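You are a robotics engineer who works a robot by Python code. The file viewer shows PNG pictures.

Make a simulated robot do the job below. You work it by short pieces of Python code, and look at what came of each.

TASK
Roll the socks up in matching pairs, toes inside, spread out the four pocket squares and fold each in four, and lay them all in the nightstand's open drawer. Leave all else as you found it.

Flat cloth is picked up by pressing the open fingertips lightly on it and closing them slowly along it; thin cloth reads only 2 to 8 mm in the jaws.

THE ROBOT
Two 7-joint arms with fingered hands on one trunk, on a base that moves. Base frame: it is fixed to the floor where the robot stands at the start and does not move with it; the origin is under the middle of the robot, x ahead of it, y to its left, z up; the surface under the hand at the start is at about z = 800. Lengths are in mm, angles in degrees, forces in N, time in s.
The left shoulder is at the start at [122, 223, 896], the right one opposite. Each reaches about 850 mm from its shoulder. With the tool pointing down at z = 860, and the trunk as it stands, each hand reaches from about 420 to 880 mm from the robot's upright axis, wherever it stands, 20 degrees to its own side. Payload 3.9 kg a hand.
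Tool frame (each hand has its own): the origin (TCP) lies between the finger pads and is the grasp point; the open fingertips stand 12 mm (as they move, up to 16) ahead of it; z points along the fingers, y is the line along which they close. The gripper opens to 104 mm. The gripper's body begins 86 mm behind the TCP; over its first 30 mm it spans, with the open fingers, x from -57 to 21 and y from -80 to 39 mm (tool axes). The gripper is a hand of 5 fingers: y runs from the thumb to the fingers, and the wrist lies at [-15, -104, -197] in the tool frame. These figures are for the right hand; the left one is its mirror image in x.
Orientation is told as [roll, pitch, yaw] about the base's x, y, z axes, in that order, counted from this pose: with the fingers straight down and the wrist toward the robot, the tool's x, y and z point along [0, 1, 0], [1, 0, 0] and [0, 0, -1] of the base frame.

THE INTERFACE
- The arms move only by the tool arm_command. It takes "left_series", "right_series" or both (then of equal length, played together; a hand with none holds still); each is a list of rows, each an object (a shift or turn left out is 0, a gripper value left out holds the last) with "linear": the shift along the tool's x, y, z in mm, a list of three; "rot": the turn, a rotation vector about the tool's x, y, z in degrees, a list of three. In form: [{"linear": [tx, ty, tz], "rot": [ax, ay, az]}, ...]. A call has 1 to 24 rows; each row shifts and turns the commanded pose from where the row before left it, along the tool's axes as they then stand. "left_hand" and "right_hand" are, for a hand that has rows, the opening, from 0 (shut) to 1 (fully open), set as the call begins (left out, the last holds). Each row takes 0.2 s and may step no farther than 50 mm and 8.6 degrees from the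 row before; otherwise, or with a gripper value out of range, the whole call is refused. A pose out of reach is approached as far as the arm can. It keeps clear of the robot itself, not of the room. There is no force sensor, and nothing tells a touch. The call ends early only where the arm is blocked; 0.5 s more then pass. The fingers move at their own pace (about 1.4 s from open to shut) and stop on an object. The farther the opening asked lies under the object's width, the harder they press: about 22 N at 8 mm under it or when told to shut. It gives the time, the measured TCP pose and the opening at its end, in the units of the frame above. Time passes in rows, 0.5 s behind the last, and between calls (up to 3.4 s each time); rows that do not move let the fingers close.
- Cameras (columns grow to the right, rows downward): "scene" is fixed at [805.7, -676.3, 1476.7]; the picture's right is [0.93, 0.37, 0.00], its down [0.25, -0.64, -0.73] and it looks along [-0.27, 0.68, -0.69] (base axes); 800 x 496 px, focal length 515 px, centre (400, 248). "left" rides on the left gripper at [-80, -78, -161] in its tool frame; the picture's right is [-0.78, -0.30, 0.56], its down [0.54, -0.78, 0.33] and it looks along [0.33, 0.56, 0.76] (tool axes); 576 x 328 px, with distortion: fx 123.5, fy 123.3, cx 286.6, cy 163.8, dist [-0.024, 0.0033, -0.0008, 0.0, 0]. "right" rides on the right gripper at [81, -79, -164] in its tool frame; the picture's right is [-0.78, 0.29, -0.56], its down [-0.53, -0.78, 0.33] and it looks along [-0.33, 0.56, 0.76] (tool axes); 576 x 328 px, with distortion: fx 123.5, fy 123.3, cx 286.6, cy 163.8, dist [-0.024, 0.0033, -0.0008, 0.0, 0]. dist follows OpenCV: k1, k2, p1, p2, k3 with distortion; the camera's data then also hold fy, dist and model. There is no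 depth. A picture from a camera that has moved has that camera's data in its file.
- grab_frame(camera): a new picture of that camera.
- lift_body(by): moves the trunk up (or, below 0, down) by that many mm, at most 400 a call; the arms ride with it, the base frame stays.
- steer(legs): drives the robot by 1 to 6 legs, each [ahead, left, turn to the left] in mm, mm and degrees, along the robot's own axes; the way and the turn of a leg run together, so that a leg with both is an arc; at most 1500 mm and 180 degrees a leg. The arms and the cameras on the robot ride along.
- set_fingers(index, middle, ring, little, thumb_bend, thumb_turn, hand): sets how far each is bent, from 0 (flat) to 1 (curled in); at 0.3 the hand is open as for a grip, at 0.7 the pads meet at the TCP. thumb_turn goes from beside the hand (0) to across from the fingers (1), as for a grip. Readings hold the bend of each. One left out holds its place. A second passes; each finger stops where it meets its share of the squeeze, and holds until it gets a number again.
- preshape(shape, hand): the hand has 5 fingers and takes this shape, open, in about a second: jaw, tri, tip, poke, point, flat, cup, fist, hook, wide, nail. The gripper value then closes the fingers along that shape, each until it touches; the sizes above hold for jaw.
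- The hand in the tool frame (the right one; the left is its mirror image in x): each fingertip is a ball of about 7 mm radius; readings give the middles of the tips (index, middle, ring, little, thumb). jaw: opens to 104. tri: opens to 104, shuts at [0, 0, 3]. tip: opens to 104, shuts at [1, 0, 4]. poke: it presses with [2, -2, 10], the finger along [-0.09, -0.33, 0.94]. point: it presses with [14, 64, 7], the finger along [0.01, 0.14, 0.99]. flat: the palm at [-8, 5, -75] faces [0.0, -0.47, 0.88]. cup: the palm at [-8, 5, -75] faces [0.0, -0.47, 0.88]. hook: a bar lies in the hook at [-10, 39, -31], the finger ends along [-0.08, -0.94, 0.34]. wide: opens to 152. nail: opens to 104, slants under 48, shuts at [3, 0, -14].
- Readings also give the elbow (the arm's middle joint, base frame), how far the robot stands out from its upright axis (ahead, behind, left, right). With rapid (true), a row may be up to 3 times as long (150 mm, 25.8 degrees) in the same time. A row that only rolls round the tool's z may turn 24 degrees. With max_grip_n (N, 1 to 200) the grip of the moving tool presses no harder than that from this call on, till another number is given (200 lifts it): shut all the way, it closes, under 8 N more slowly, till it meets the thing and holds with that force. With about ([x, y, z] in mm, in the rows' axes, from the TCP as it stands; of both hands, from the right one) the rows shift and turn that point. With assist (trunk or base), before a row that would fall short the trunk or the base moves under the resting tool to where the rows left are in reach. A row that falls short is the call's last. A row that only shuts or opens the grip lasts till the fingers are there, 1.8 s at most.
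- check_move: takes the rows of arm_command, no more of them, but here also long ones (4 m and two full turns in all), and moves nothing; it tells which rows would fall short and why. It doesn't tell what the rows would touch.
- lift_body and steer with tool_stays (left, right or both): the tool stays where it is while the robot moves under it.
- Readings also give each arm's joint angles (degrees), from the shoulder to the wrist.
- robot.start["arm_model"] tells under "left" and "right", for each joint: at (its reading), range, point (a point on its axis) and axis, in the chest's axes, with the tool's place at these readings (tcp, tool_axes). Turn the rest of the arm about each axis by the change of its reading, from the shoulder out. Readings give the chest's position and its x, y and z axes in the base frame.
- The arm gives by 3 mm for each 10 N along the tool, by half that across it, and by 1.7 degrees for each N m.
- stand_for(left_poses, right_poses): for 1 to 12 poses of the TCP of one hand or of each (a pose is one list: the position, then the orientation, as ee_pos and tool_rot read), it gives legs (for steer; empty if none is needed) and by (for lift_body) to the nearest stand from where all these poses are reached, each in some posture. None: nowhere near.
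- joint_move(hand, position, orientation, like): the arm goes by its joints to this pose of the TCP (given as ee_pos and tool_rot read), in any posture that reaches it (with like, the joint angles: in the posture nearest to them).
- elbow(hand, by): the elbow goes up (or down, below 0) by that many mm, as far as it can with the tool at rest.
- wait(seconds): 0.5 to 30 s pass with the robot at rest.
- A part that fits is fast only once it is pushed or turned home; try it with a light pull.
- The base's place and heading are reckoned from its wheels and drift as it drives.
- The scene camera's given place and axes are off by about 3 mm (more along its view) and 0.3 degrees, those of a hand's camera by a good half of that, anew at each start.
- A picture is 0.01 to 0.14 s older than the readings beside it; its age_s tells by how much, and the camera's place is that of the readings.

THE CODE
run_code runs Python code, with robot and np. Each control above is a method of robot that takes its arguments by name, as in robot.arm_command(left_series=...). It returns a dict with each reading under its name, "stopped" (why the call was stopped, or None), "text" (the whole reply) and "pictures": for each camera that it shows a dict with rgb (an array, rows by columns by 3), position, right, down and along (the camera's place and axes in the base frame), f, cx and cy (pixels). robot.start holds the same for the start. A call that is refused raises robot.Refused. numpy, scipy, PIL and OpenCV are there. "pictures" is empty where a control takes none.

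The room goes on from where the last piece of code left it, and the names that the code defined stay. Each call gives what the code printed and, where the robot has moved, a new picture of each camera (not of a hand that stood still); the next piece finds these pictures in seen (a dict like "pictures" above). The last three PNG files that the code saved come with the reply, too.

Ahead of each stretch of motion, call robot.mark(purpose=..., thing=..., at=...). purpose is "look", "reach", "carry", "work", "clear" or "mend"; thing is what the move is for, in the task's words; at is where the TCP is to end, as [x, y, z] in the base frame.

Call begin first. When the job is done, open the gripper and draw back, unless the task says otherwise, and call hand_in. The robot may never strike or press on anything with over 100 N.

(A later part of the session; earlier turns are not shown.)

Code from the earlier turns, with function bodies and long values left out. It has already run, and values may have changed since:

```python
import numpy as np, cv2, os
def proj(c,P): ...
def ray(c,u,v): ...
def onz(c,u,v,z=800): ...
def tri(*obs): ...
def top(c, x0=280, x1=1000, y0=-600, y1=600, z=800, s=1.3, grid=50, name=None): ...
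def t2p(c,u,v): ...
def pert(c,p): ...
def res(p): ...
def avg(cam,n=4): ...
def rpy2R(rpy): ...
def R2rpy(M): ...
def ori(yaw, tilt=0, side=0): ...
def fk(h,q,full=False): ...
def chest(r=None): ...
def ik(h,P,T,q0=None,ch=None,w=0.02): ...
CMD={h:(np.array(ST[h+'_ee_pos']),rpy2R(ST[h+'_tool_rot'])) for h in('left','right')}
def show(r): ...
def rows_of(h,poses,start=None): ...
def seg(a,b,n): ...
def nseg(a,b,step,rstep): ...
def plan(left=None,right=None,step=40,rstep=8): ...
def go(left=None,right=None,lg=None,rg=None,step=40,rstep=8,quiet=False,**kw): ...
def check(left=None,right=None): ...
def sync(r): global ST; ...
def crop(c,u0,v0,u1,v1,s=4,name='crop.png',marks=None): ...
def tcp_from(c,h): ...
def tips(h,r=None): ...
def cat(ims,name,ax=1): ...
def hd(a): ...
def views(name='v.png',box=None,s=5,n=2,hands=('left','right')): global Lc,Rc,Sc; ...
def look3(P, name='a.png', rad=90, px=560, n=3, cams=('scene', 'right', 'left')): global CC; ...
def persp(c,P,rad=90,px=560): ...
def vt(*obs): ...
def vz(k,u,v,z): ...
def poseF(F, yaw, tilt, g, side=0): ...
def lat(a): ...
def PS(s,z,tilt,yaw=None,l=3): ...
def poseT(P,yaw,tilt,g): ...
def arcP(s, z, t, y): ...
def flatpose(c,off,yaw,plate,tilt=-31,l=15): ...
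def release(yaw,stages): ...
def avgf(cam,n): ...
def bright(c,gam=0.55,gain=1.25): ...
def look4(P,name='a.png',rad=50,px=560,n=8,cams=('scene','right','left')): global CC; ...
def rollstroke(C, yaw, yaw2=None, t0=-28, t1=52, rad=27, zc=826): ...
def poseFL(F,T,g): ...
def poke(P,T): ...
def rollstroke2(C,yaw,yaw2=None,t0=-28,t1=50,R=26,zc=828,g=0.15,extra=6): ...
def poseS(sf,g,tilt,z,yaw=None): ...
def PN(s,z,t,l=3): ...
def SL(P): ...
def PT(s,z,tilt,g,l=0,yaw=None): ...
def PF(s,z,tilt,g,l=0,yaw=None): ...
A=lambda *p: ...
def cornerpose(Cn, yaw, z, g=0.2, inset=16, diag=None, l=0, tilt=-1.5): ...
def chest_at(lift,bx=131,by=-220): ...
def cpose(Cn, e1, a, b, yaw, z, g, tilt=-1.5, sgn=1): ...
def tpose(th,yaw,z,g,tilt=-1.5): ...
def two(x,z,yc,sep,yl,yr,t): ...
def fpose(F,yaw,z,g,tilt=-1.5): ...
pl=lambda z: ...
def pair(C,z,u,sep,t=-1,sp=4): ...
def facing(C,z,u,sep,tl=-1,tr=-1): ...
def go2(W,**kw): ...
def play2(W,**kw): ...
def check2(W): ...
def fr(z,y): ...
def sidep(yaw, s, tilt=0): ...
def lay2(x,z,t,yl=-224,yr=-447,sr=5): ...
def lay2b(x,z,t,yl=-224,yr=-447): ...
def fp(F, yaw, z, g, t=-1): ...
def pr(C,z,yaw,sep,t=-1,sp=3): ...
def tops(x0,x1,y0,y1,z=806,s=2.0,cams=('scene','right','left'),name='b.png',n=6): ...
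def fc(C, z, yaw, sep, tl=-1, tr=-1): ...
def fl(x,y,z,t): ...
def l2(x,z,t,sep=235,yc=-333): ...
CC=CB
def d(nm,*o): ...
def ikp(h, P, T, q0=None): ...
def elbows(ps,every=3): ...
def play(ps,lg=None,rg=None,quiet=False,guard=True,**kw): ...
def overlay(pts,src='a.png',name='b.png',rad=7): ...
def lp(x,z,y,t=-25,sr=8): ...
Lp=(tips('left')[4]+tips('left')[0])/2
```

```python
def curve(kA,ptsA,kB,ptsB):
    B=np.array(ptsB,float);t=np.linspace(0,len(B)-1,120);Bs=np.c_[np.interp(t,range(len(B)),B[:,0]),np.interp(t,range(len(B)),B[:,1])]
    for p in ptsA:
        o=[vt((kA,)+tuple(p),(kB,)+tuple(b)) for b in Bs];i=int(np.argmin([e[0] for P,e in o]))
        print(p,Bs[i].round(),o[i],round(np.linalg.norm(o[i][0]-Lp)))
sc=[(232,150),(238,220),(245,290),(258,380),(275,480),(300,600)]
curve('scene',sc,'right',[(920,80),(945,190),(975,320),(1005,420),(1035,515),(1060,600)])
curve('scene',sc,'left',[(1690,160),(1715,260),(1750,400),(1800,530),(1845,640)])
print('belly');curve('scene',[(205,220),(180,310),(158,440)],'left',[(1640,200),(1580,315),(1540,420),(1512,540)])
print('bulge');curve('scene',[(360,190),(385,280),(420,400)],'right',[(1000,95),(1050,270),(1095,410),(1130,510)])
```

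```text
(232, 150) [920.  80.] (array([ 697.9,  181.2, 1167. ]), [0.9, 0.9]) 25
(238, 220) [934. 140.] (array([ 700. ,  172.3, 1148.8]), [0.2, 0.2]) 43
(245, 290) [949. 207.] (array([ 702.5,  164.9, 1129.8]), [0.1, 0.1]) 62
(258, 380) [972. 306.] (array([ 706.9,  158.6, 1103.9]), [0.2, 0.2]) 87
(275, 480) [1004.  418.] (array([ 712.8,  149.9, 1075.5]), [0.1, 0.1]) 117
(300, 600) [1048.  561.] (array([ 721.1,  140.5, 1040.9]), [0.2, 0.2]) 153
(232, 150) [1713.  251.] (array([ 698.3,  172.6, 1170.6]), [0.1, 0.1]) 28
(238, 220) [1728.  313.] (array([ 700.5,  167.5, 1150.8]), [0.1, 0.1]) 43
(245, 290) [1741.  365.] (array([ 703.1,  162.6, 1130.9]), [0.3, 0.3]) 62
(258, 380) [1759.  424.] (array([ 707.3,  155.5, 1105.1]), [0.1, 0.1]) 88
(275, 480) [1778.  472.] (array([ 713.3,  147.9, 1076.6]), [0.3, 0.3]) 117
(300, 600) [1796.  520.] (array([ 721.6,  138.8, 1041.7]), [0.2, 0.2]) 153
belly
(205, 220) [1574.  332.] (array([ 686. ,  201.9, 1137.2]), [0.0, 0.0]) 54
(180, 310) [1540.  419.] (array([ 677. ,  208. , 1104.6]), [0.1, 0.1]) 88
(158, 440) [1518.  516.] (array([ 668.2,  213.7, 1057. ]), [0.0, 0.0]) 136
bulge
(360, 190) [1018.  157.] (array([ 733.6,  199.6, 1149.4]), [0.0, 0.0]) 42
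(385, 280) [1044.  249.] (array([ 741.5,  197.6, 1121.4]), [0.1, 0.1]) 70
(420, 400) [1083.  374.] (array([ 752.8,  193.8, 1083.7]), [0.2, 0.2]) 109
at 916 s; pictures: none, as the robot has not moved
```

```python
Tr=sidep(25,72)
Pp=A(694,183,1146);Pg=Pp-3.5*Tr[:,2]
pre=Pg-38*Tr[:,2]
W=[(A(722,85,1080),sidep(14,68)),(pre,Tr),(Pg,Tr)]
print(ikp('right',Pg,Tr))
assert 'every row' in check(None,W)['text']
robot.mark(purpose='mend',thing='green pocket square',at=list(map(float,Pg)))
r=go(right=W[:2],rg=.22,step=[35,25],rstep=6); print(r['right_elbow'])
```

```text
(array([ 80.,  23., -43.,  75., 107., -62.,  41.]), 0.0, 0.0, array([ 464., -176., 1034.]))
every row is in reach
right fingertips at the last pose, as now bent (base frame): [[714.0, 194.0, 1152.0], [715.0, 189.0, 1136.0], [720.0, 181.0, 1121.0], [729.0, 167.0, 1110.0], [672.0, 172.0, 1146.0]]
t 918.7 stopped None
left [714.0, 196.1, 1189.4] [-0.2, -24.9, -2.9] w 0.0 err [-1.   1.1 -0.6] bend [0.7, 0.72, 0.72, 0.72, 0.7, 1.0] q [131, 24, -94, 94, 64, -76, 74]
right [711.3, 146.3, 1158.8] [71.6, 0.0, 25.1] w 24.1 err [ 0.6 -0.9 -0. ] bend [0.61, 0.61, 0.61, 0.61, 0.6, 1.0] q [91, 31, -60, 70, 127, -57, 32]
[455.0, -211.0, 1087.0]
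at 919 s; pictures: scene, right
```

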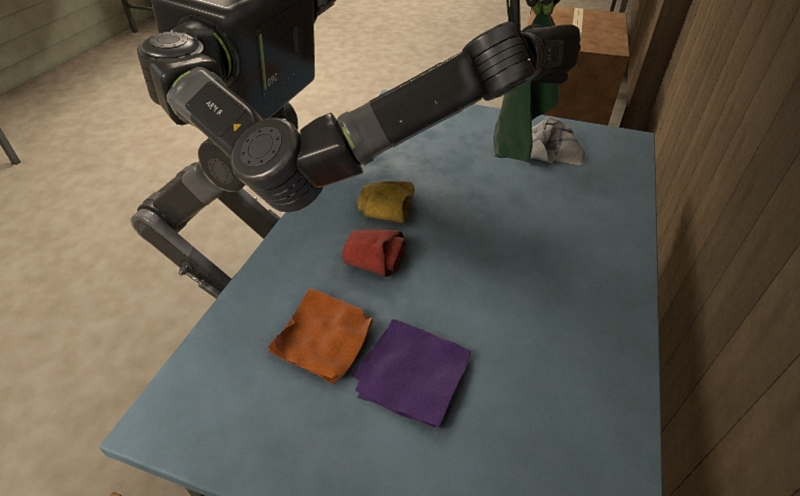

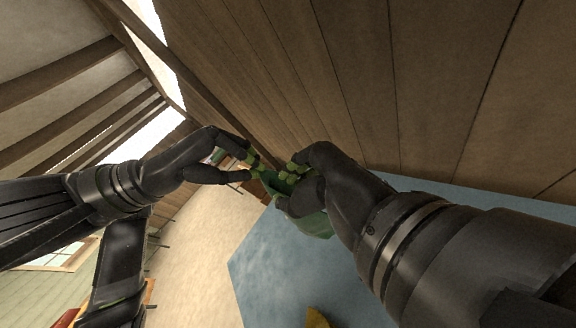

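```python
look4(A(700,175,1146),rad=55,px=640,n=8)
t0=tips('right');dv=Pg-pre
overlay([(t0[i]+dv*s,col) for s in (.5,1) for i,col in ((0,'red'),(1,'orange'),(4,'blue'))]+[(Pp,'white')],name='a.png')
```

```text
at 919 s; pictures: a.png
```

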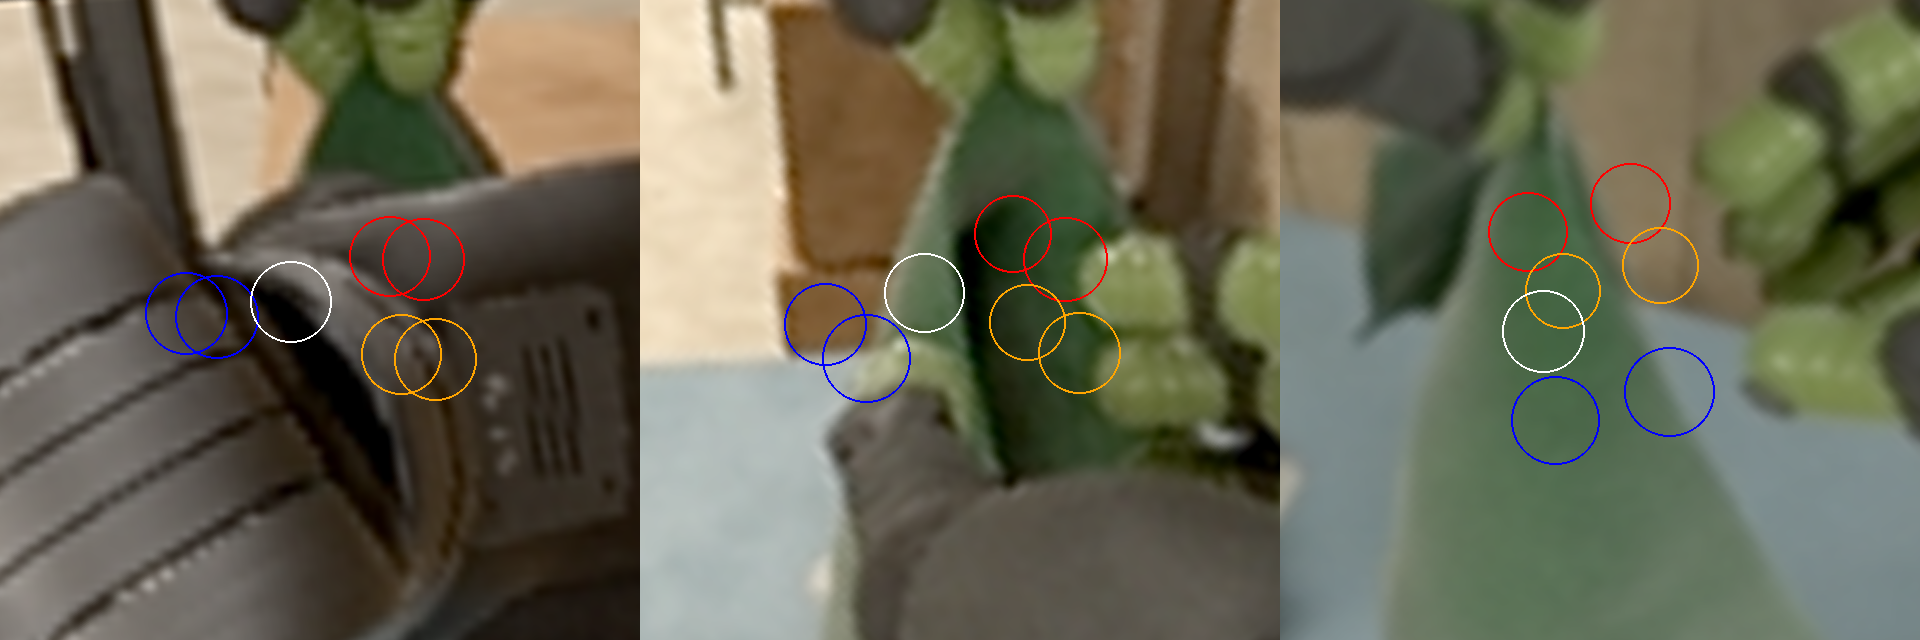

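```python
Pg=Pg+A(0,-1,-3)
r=go(right=[(Pg,Tr)],step=11,quiet=True)
r=play(dict(right=[(Pg,Tr)]*4),rg=0,max_grip_n=7)
```

```text
t 922.5 stopped None
left [713.9, 196.3, 1189.2] [-0.2, -24.8, -2.9] w 0.0 err [-1.1  1.3 -0.8] bend [0.7, 0.72, 0.72, 0.72, 0.7, 1.0] q [131, 24, -94, 94, 64, -76, 74]
right [696.3, 177.8, 1143.8] [71.6, 0.0, 25.1] w 0.0 err [ 0.9 -1.2 -0.3] bend [0.7, 0.7, 0.72, 0.72, 0.7, 1.0] q [90, 30, -62, 76, 125, -51, 35]
at 923 s; pictures: scene, right
```

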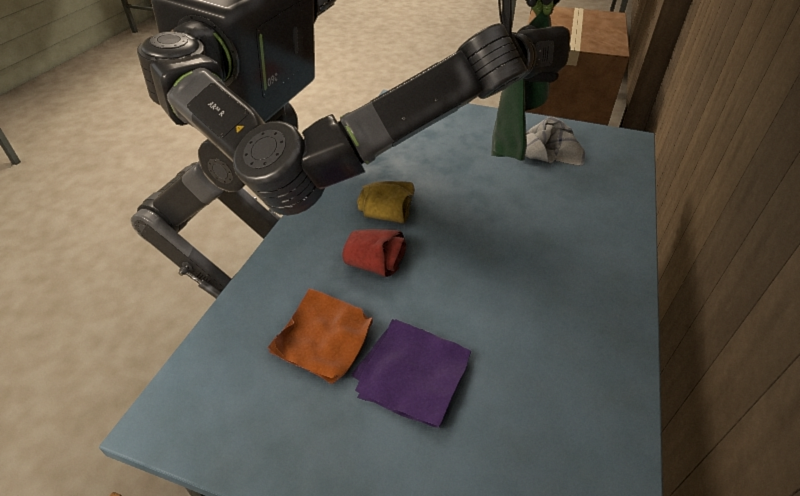

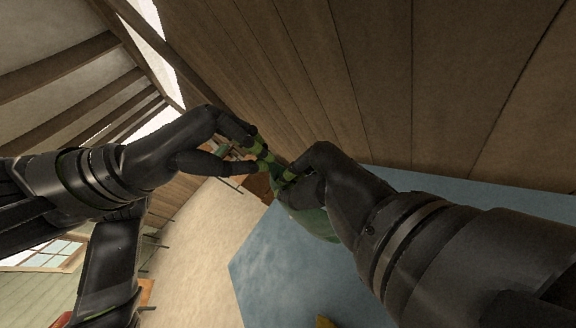

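```python
look4(A(705,195,1130),rad=75,px=640,n=8)
```

```text
at 924 s; pictures: a.png
```

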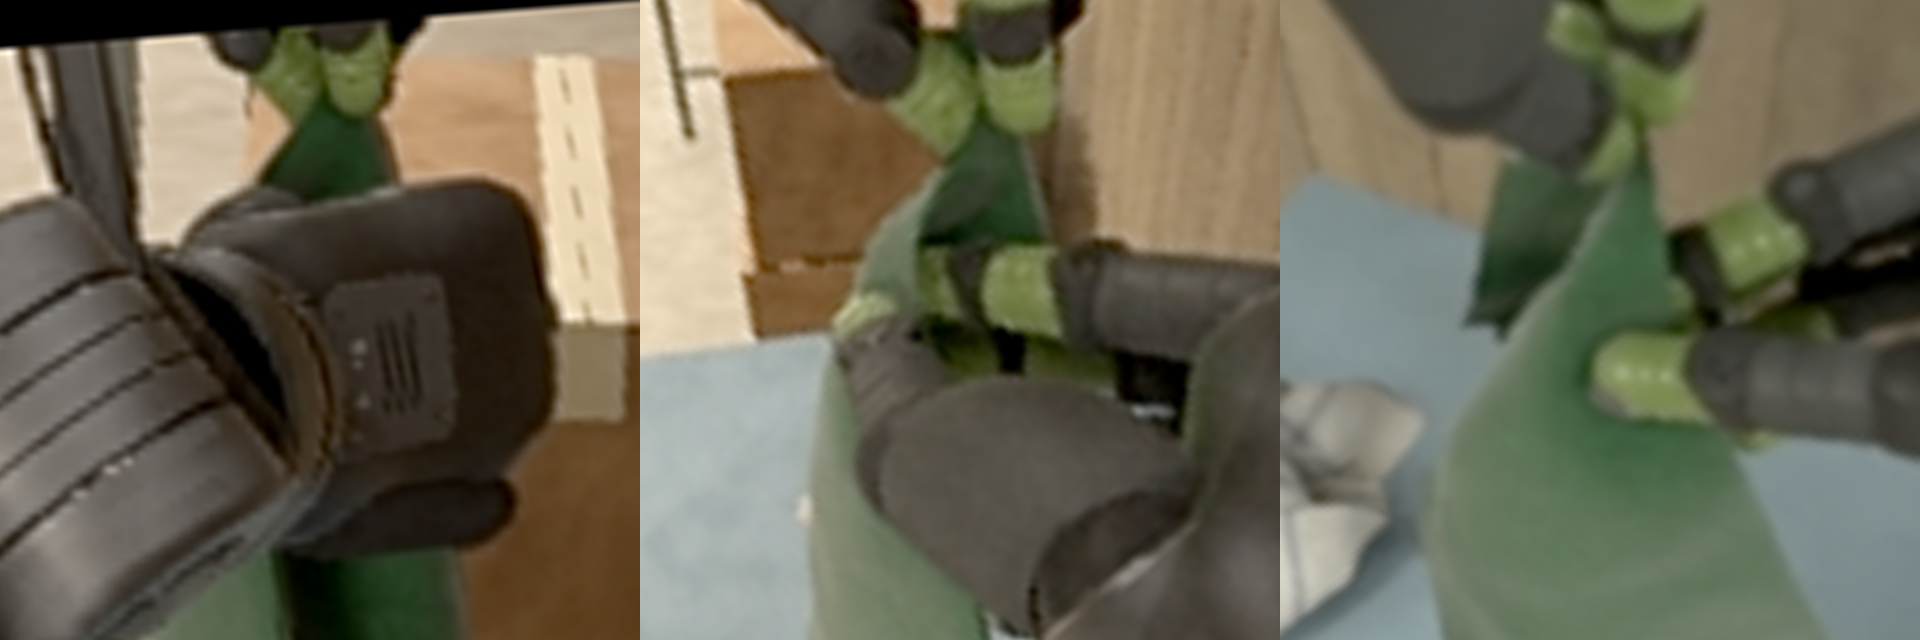

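```python
robot.mark(purpose='mend',thing='green pocket square',at=[705,330,1075])
L0=CMD['left']
r=play(dict(left=[(L0[0]+A(0,dy,dz),L0[1]) for dy,dz in ((0,0),(0,2),(2,8),(8,20),(22,30))]),lg=.3,quiet=True)
W=[((A(712,285,1195),sidep(0,-25,-15)),(A(698,165,1146),sidep(15,72))),
   ((A(705,325,1080),sidep(5,-62,0)),(A(702,150,1150),sidep(0,72)))]
assert check2(W)
r=go2(W,step=30,rstep=7); print(r['left_elbow'],r['right_elbow']); robot.wait(seconds=1)
```

```text
every row is in reach
left fingertips at the last pose, as now bent (base frame): [[728.0, 322.0, 1083.0], [728.0, 330.0, 1068.0], [727.0, 341.0, 1055.0], [727.0, 360.0, 1048.0], [681.0, 322.0, 1078.0]]
right fingertips at the last pose, as now bent (base frame): [[705.0, 155.0, 1156.0], [706.0, 151.0, 1138.0], [702.0, 140.0, 1124.0], [703.0, 125.0, 1114.0], [691.0, 153.0, 1150.0]]
t 930.6 stopped None
left [705.2, 326.8, 1078.9] [-61.9, -0.1, 4.7] w 31.0 err [ 0.2  1.8 -1.1] bend [0.58, 0.58, 0.58, 0.58, 0.58, 1.0] q [97, 63, -81, 102, 101, -32, 63]
right [702.4, 149.5, 1149.8] [71.8, 0.0, -0.2] w 0.0 err [ 0.4 -0.5 -0.2] bend [0.7, 0.7, 0.72, 0.72, 0.7, 1.0] q [103, 45, -83, 99, 89, -26, 87]
[342.0, 673.0, 1108.0] [409.0, -274.0, 1136.0]
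at 932 s; pictures: scene, right, left
```

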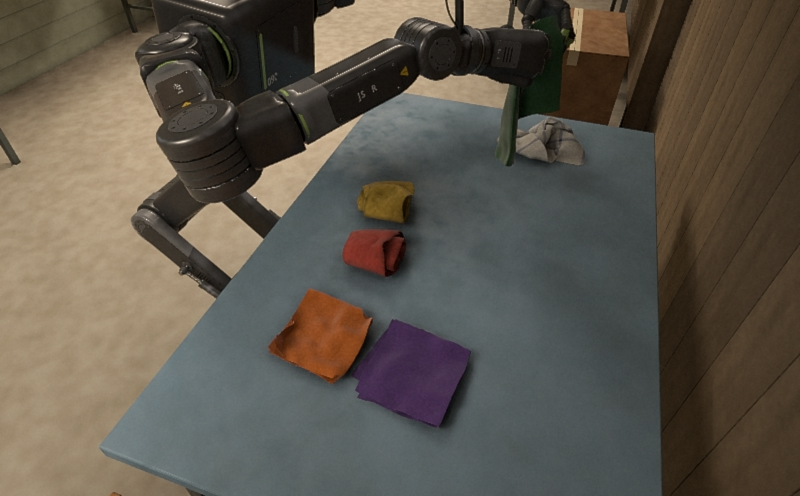

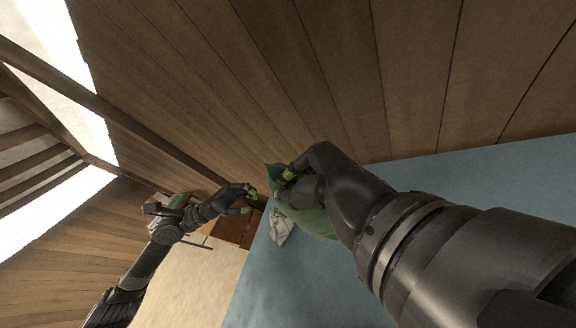

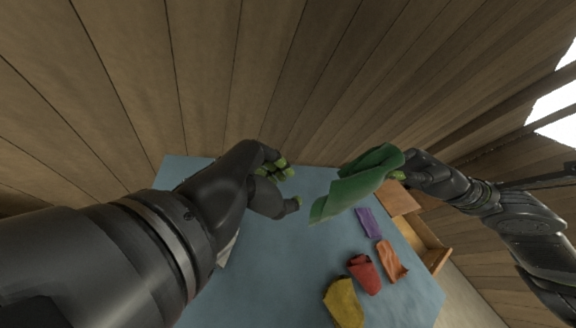

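```python
look4(A(710,185,1050),rad=150,px=640,n=8)
```

```text
at 932 s; pictures: a.png
```

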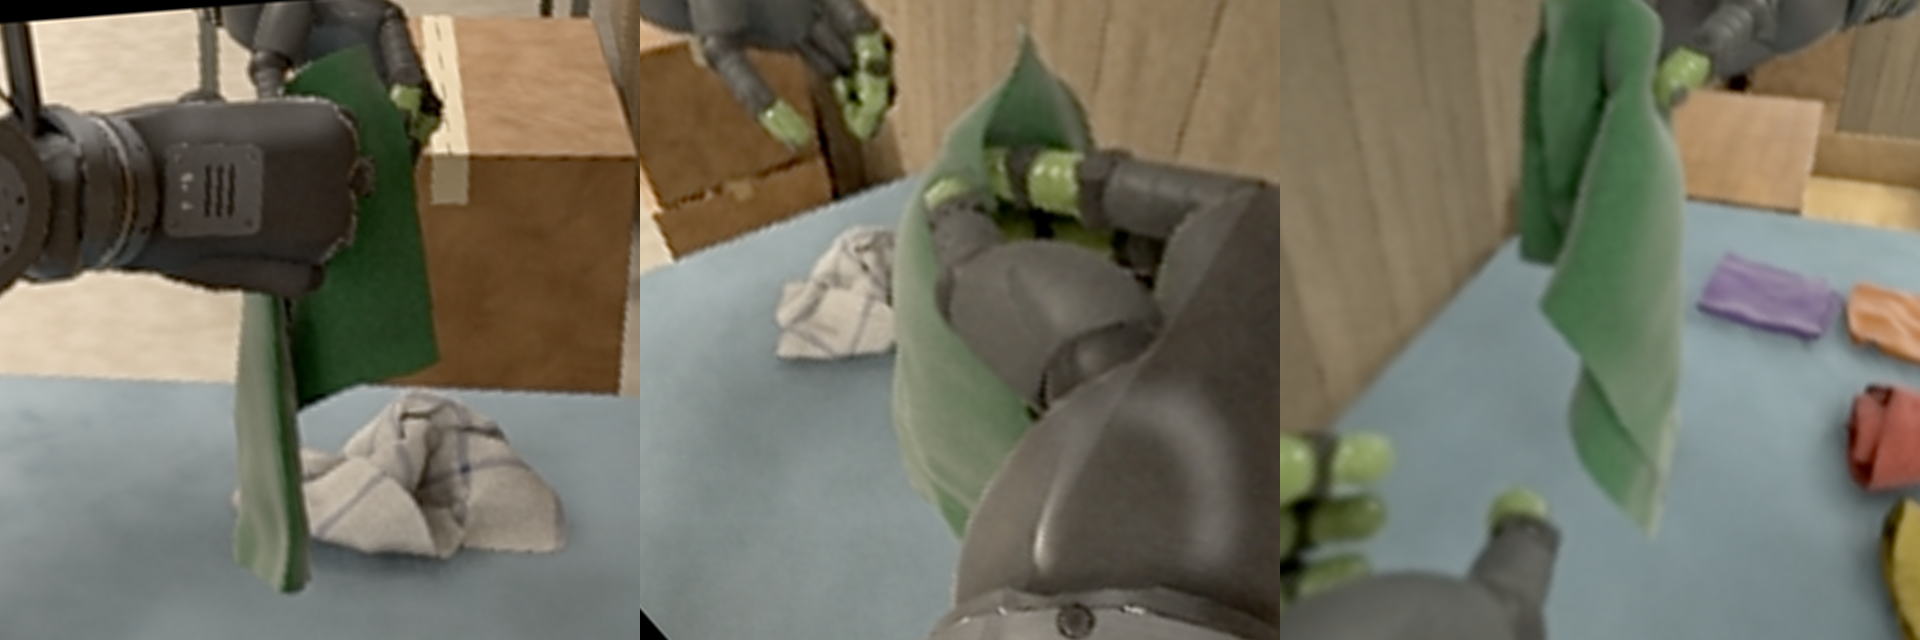

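```python
Lp=(tips('right')[4]+tips('right')[0])/2
d('FL',('scene',439,362),('left',1522,260))
d('top',('scene',363,45),('right',1024,28))
look4(A(760,175,1060),rad=70,px=800,n=16,cams=('scene','left'))
```

```text
FL [ 768.6  147.7 1050.6] [0.6, 0.6] 123
top [ 729.2  179.4 1186.4] [0.9, 0.9] 53
at 932 s; pictures: a.png
```

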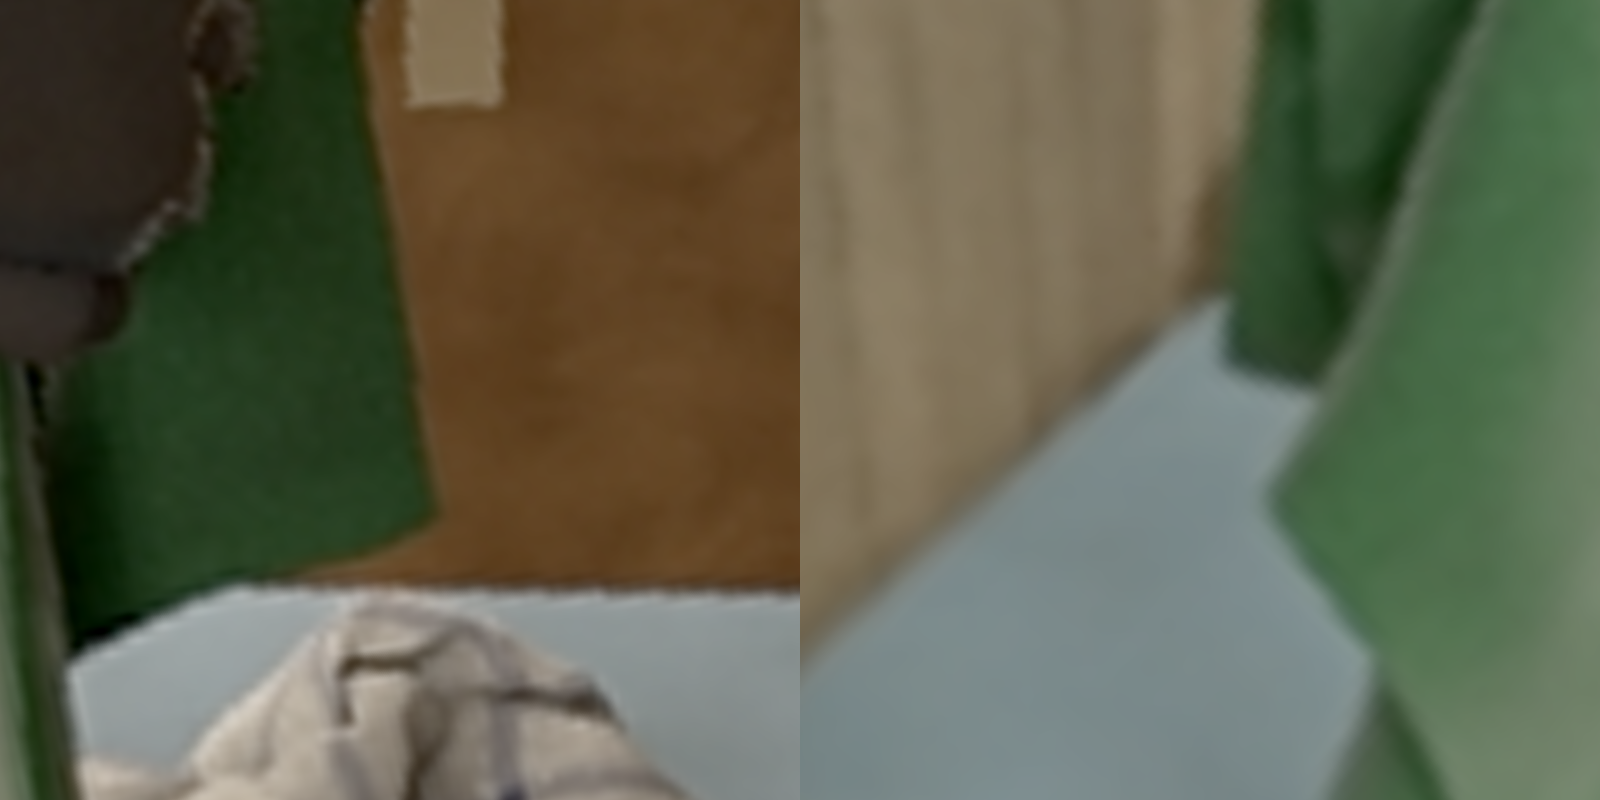

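```python
d('bot',('scene',330,572),('left',1310,388)); d('bot',('scene',240,590),('left',1310,388)); d('bot',('scene',380,552),('left',1310,388))
W=[((A(705,315,1078),sidep(-12,-62)),(A(665,140,1150),sidep(24,72))),
   ((A(700,280,1076),sidep(-30,-62)),(A(630,128,1150),sidep(48,72))),
   ((A(690,245,1075),sidep(-46,-62)),(A(600,118,1150),sidep(70,72)))]
for w in W: print(ikp('left',*w[0]),ikp('right',*w[1]))
if check2(W):
    robot.mark(purpose='mend',thing='green pocket square',at=[690,245,1075])
    r=go2(W,step=25,rstep=6); print(r['left_elbow'],r['right_elbow']); robot.wait(seconds=1.2)
```

```text
bot [ 752.7  139.7 1045.6] [3.0, 3.0] 120
bot [ 744.5  140.2 1044.8] [10.7, 10.7] 117
bot [ 756.9  140.7 1047.1] [1.6, 1.6] 121
(array([ 73.,  49., -44.,  87., 108., -58.,  37.]), 0.0, 0.0, array([ 391.,  627., 1027.])) (array([ 77.,  31., -39.,  85., 108., -63.,  45.]), 0.0, 0.0, array([ 441., -214., 1022.]))
(array([ 76.,  35., -40.,  70., 114., -76.,  21.]), 0.0, 0.0, array([ 439.,  568., 1023.])) (array([ 80.,  23., -36.,  68., 122., -86.,  26.]), 0.0, 0.0, array([ 465., -173., 1035.]))
(array([ 84.,  26., -47.,  54., 122., -88.,   7.]), 0.0, 0.0, array([ 472.,  518., 1051.])) (array([  90.,   17.,  -49.,   51.,  139., -103.,   11.]), 0.0, 0.0, array([ 482., -141., 1080.]))
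every row is in reach
left fingertips at the last pose, as now bent (base frame): [[701.0, 225.0, 1078.0], [707.0, 231.0, 1063.0], [715.0, 239.0, 1050.0], [730.0, 250.0, 1044.0], [671.0, 262.0, 1073.0]]
right fingertips at the last pose, as now bent (base frame): [[595.0, 122.0, 1155.0], [599.0, 122.0, 1137.0], [608.0, 114.0, 1123.0], [624.0, 110.0, 1114.0], [592.0, 108.0, 1149.0]]
t 934.6 stopped None
left [689.9, 245.6, 1074.4] [-61.9, -0.5, -46.0] w 31.0 err [-0.1  0.6 -0.6] bend [0.58, 0.58, 0.58, 0.58, 0.58, 1.0] q [91, 31, -66, 56, 138, -80, 2]
right [599.9, 117.3, 1149.6] [71.6, 0.2, 70.1] w 0.0 err [-0.1 -0.7 -0.4] bend [0.7, 0.7, 0.72, 0.72, 0.7, 1.0] q [92, 20, -57, 53, 145, -100, 9]
[465.0, 541.0, 1084.0] [479.0, -155.0, 1094.0]
at 936 s; pictures: scene, right, left
```

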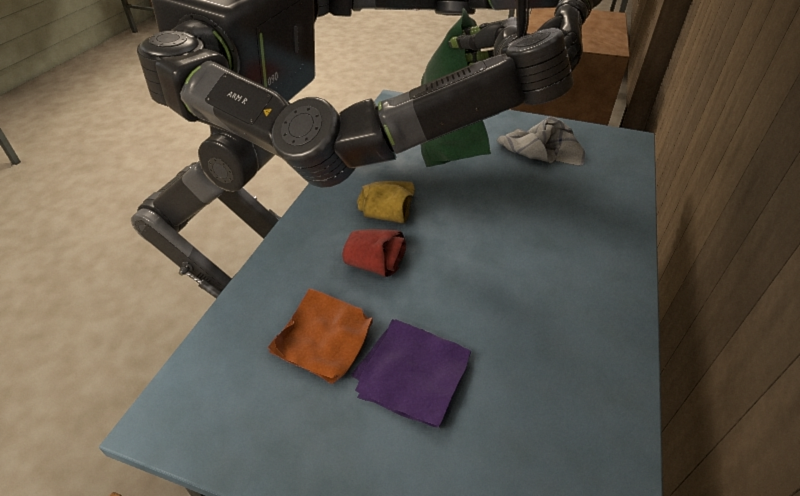

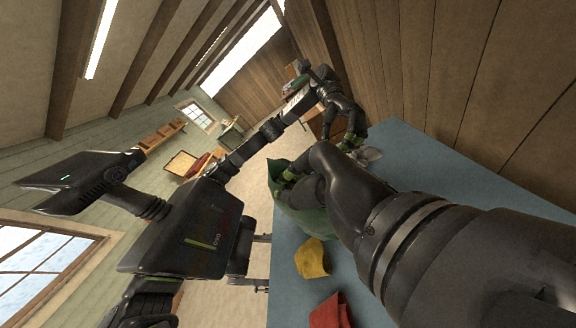

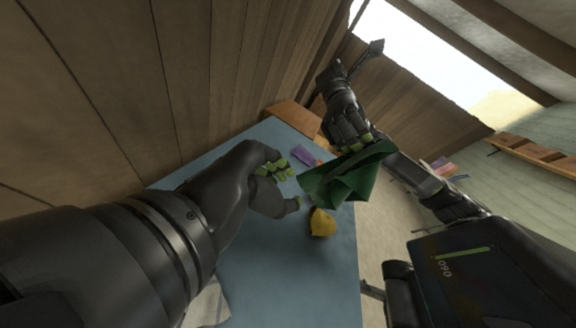

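```python
look4(A(622,180,1065),rad=70,px=640,n=12)
```

```text
at 936 s; pictures: a.png
```

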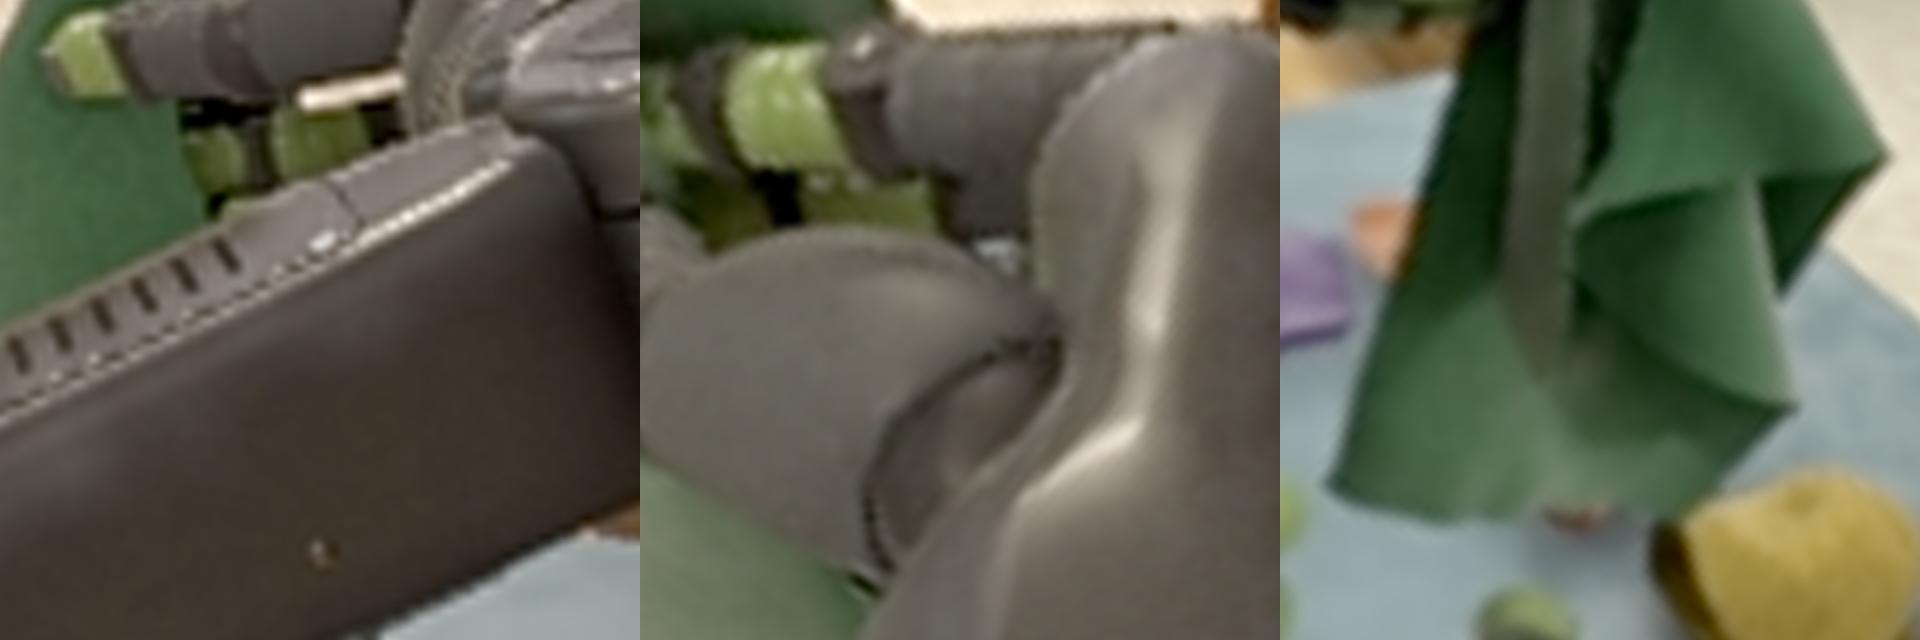

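```python
CL0=CC['left']
Tl=sidep(-8,-62)
Pp=A(624,163,1059);Pg=Pp-3.5*Tl[:,2]
pre=Pg-42*Tl[:,2]+A(0,0,-8)
print(pre,ikp('left',Pg,Tl))
r=go(left=[(pre,Tl)],lg=.22,step=20,rstep=6); print(r['left_elbow'])
```

```text
[ 629.59115623  202.78314374 1072.36095611] (array([ 69.,  41., -48., 114.,  72., -52.,  80.]), 0.0, 0.0, array([413., 591., 996.]))
t 937.8 stopped None
left [629.2, 204.8, 1071.2] [-62.0, -0.4, -7.9] w 24.1 err [-0.4  2.  -1.2] bend [0.62, 0.61, 0.61, 0.61, 0.61, 1.0] q [104, 56, -90, 114, 92, -26, 77]
right [600.2, 117.5, 1149.3] [71.6, 0.3, 70.1] w 0.0 err [ 0.2 -0.5 -0.7] bend [0.7, 0.7, 0.72, 0.72, 0.7, 1.0] q [93, 20, -57, 52, 145, -101, 9]
[377.0, 648.0, 1130.0]
at 938 s; pictures: scene, left
```

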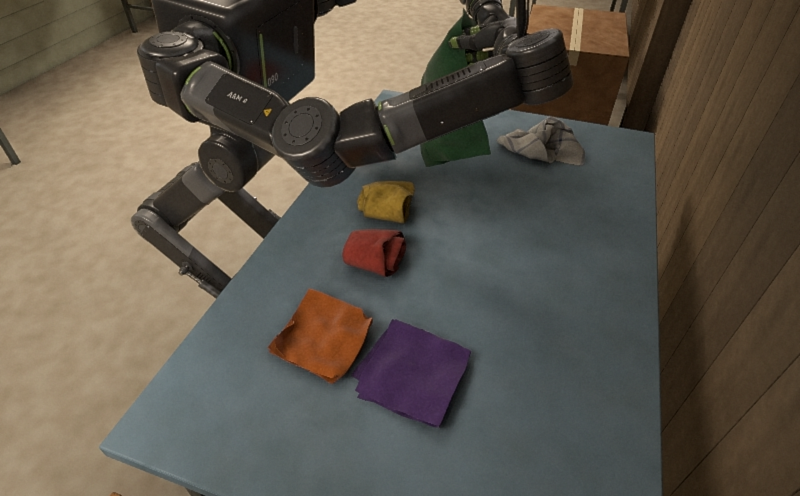

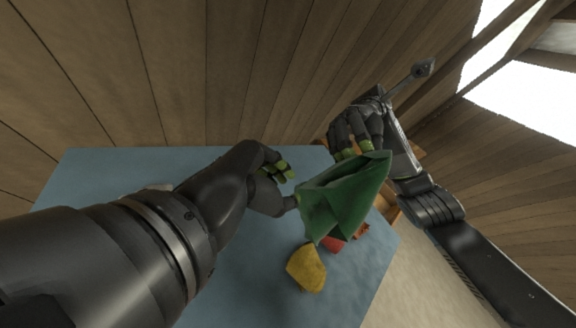

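```python
c1=bright(avgf('left',16))
P=A(622,170,1062)
CC={'l0':CL0,'left':c1}
cat([persp(CL0,P,50,800),persp(c1,P,50,800)],'a.png')
t0=tips('left');dv=Pg-pre
overlay([(t0[i]+dv*s,col) for s in (1,) for i,col in ((0,'red'),(1,'orange'),(4,'blue'))]+[(Pp,'white')],name='b.png')
```

```text
at 939 s; pictures: a.png, b.png
```

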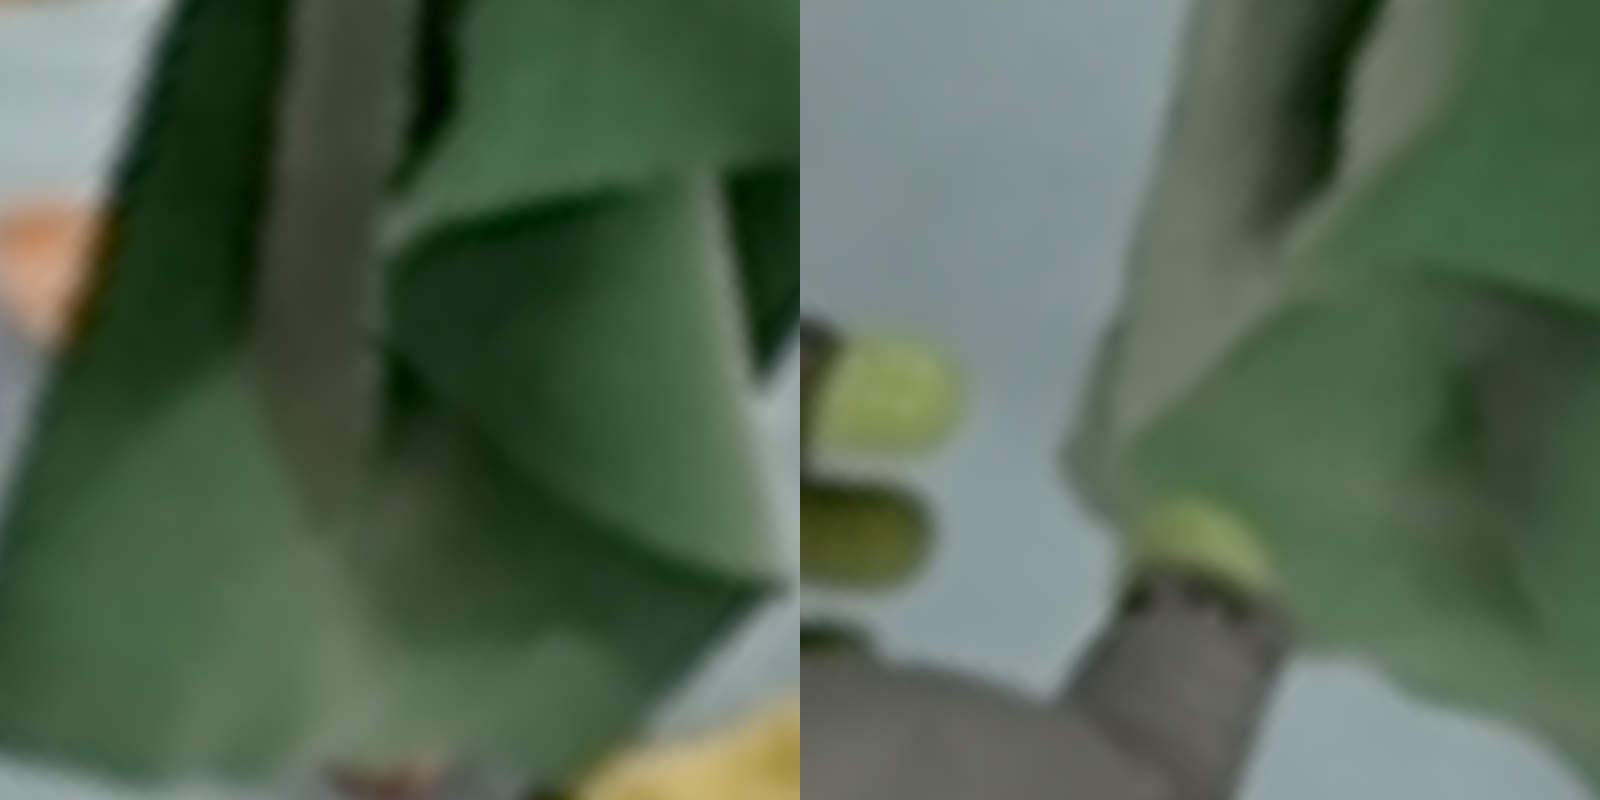

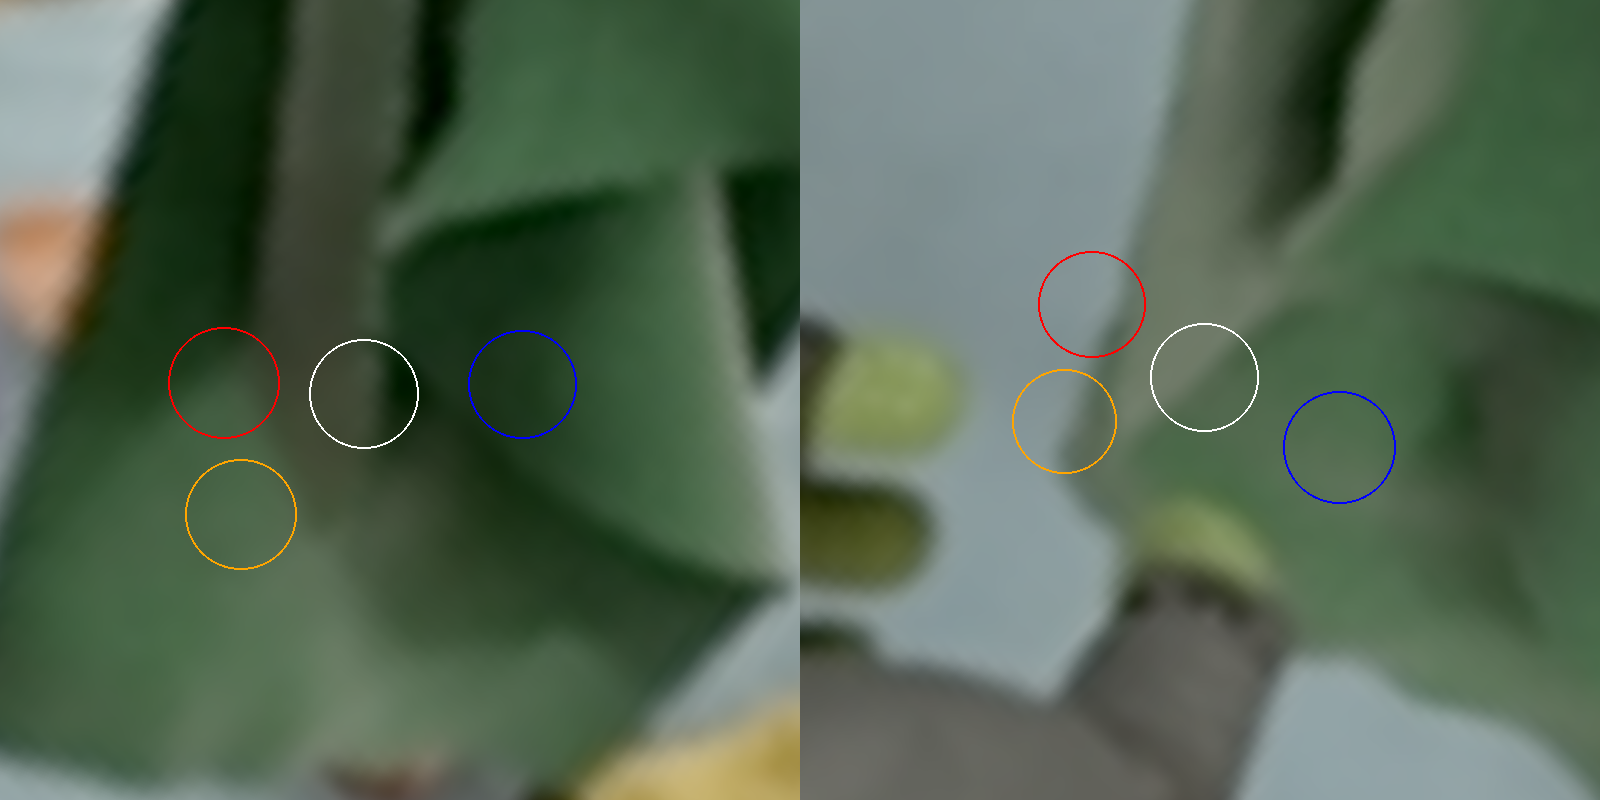

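```python
d('FL',('l0',330,545),('left',1108,470))
d('NL',('l0',378,245),('left',1285,255))
d('bot',('l0',385,345),('left',1300,300))
d('edge',('l0',260,300),('left',1150,180)); d('edge',('l0',385,300),('left',1135,280)); d('edge',('l0',410,100),('left',1180,70))
```

```text
FL [ 633.7  173.3 1046.3] [1.3, 1.3] 125
NL [ 617.3  152.  1073.2] [0.3, 0.3] 113
bot [ 616.1  147.9 1058.4] [3.0, 3.0] 125
edge [ 635.6  152.8 1074.9] [4.4, 4.4] 99
edge [ 627.5  176.8 1083.6] [1.4, 1.4] 101
edge [ 623.3  173.  1108.7] [3.1, 3.1] 89
at 939 s; pictures: none, as the robot has not moved
```

```python
Pp=A(632,160,1058);Pg=Pp-3.5*Tl[:,2]
r=go(left=[(Pg-22*Tl[:,2]-A(0,0,4),Tl),(Pg,Tl)],step=11,quiet=True)
r=play(dict(left=[(Pg,Tl)]*4),lg=0,max_grip_n=7)
```

```text
t 941.8 stopped None
left [632.1, 164.5, 1059.2] [-61.9, -0.3, -8.0] w 0.0 err [-0.3  1.4 -0.4] bend [0.7, 0.71, 0.72, 0.72, 0.7, 1.0] q [103, 49, -91, 113, 79, -25, 90]
right [600.3, 117.5, 1149.5] [71.6, 0.3, 70.1] w 0.0 err [ 0.3 -0.5 -0.5] bend [0.7, 0.7, 0.72, 0.72, 0.7, 1.0] q [93, 20, -57, 52, 145, -101, 9]
at 942 s; pictures: scene, left
```

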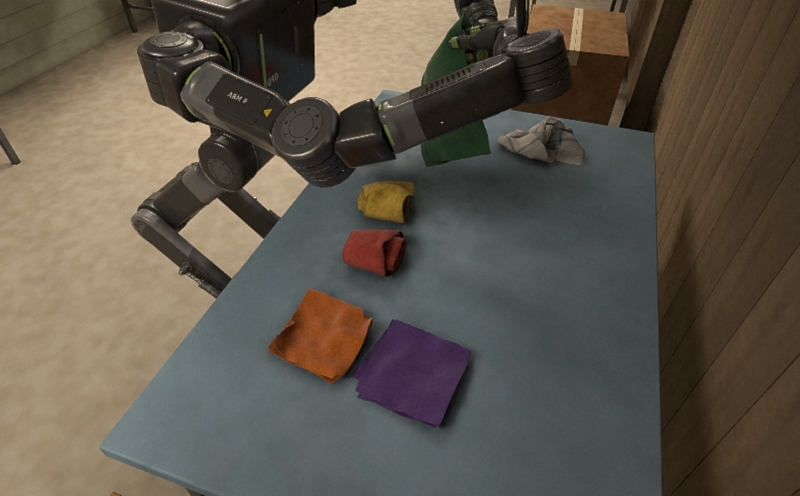

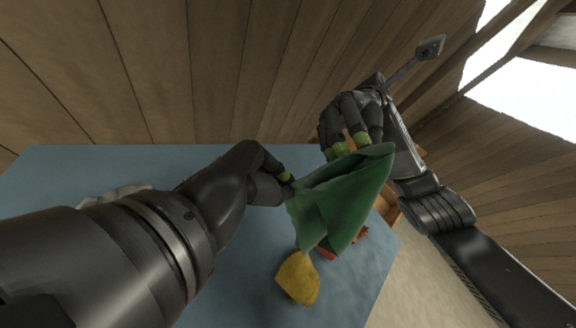

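```python
look4(A(628,158,1065),rad=50,px=800,n=16,cams=('left',)); print(tips('left').round(0))
```

```text
[[ 635.  158. 1062.]
 [ 633.  165. 1047.]
 [ 634.  178. 1035.]
 [ 638.  196. 1027.]
 [ 624.  163. 1057.]]
at 943 s; pictures: a.png
```

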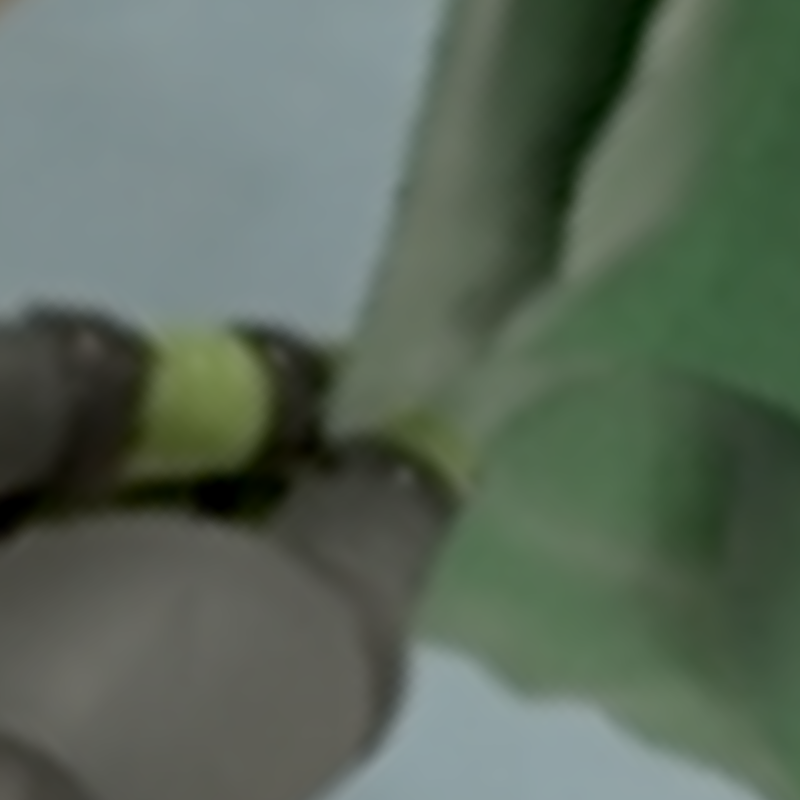

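```python
W=[((A(660,205,1105),sidep(-8,-55)),(A(650,105,1140),sidep(42,72))),
   ((A(685,210,1175),sidep(-5,-32,-12)),(A(715,115,1130),sidep(18,72))),
   ((A(690,200,1225),sidep(-5,-8,-22)),(A(745,140,1138),sidep(12,72)))]
for w in W: print(np.linalg.norm(w[0][0]-w[1][0]).round())
assert check2(W)
robot.mark(purpose='mend',thing='green pocket square',at=[690,200,1225])
r=go2(W,step=22,rstep=6)
```

```text
106.0
109.0
119.0
every row is in reach
left fingertips at the last pose, as now bent (base frame): [[693.0, 195.0, 1223.0], [693.0, 212.0, 1219.0], [692.0, 229.0, 1221.0], [691.0, 246.0, 1230.0], [683.0, 201.0, 1218.0]]
right fingertips at the last pose, as now bent (base frame): [[747.0, 145.0, 1144.0], [749.0, 142.0, 1126.0], [747.0, 130.0, 1112.0], [751.0, 115.0, 1102.0], [734.0, 141.0, 1138.0]]
t 946.7 stopped None
left [689.0, 201.7, 1224.3] [-8.8, -22.0, -1.6] w 0.0 err [-1.   1.7 -0.7] bend [0.7, 0.71, 0.72, 0.72, 0.7, 1.0] q [138, 28, -97, 95, 76, -70, 74]
right [745.3, 138.8, 1138.4] [71.8, -0.3, 11.9] w 0.0 err [ 0.3 -1.2  0.4] bend [0.7, 0.71, 0.72, 0.72, 0.7, 1.0] q [93, 35, -68, 76, 121, -41, 41]
at 947 s; pictures: scene, right, left
```

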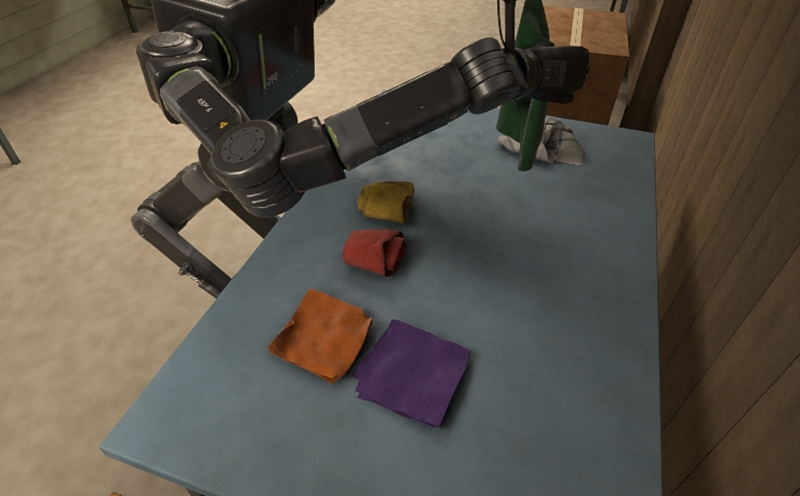

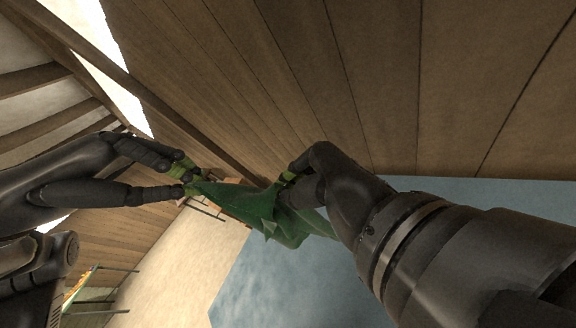

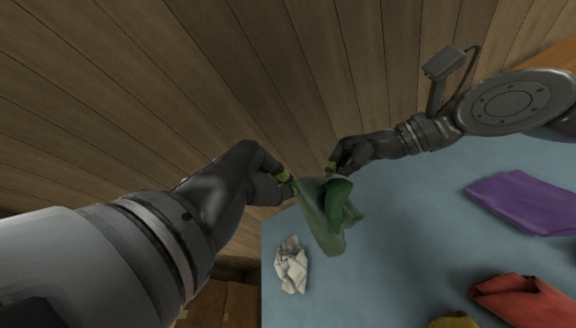

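```python
R0r=CMD['right']; zt=R0r[1][:,2]
robot.mark(purpose='clear',thing='green pocket square',at=[715,55,1000])
r=play(dict(right=[(R0r[0]-zt*s,R0r[1]) for s in (0,2,8,20,38,58)]),rg=.3,quiet=True)
r=go(right=[(A(725,45,1000),sidep(5,68))],step=35); print(r['right_elbow']); robot.wait(seconds=1.5)
```

```text
t 952.6 stopped None
left [689.1, 201.1, 1224.2] [-8.7, -21.9, -1.6] w 0.0 err [-0.9  1.1 -0.8] bend [0.7, 0.71, 0.72, 0.72, 0.7, 1.0] q [138, 28, -97, 95, 76, -70, 74]
right [725.7, 44.1, 1000.3] [67.8, -0.1, 5.0] w 30.4 err [ 0.7 -0.9  0.3] bend [0.58, 0.58, 0.58, 0.58, 0.58, 1.0] q [77, 51, -68, 88, 121, -32, 30]
[374.0, -301.0, 1036.0]
at 954 s; pictures: scene, right
```

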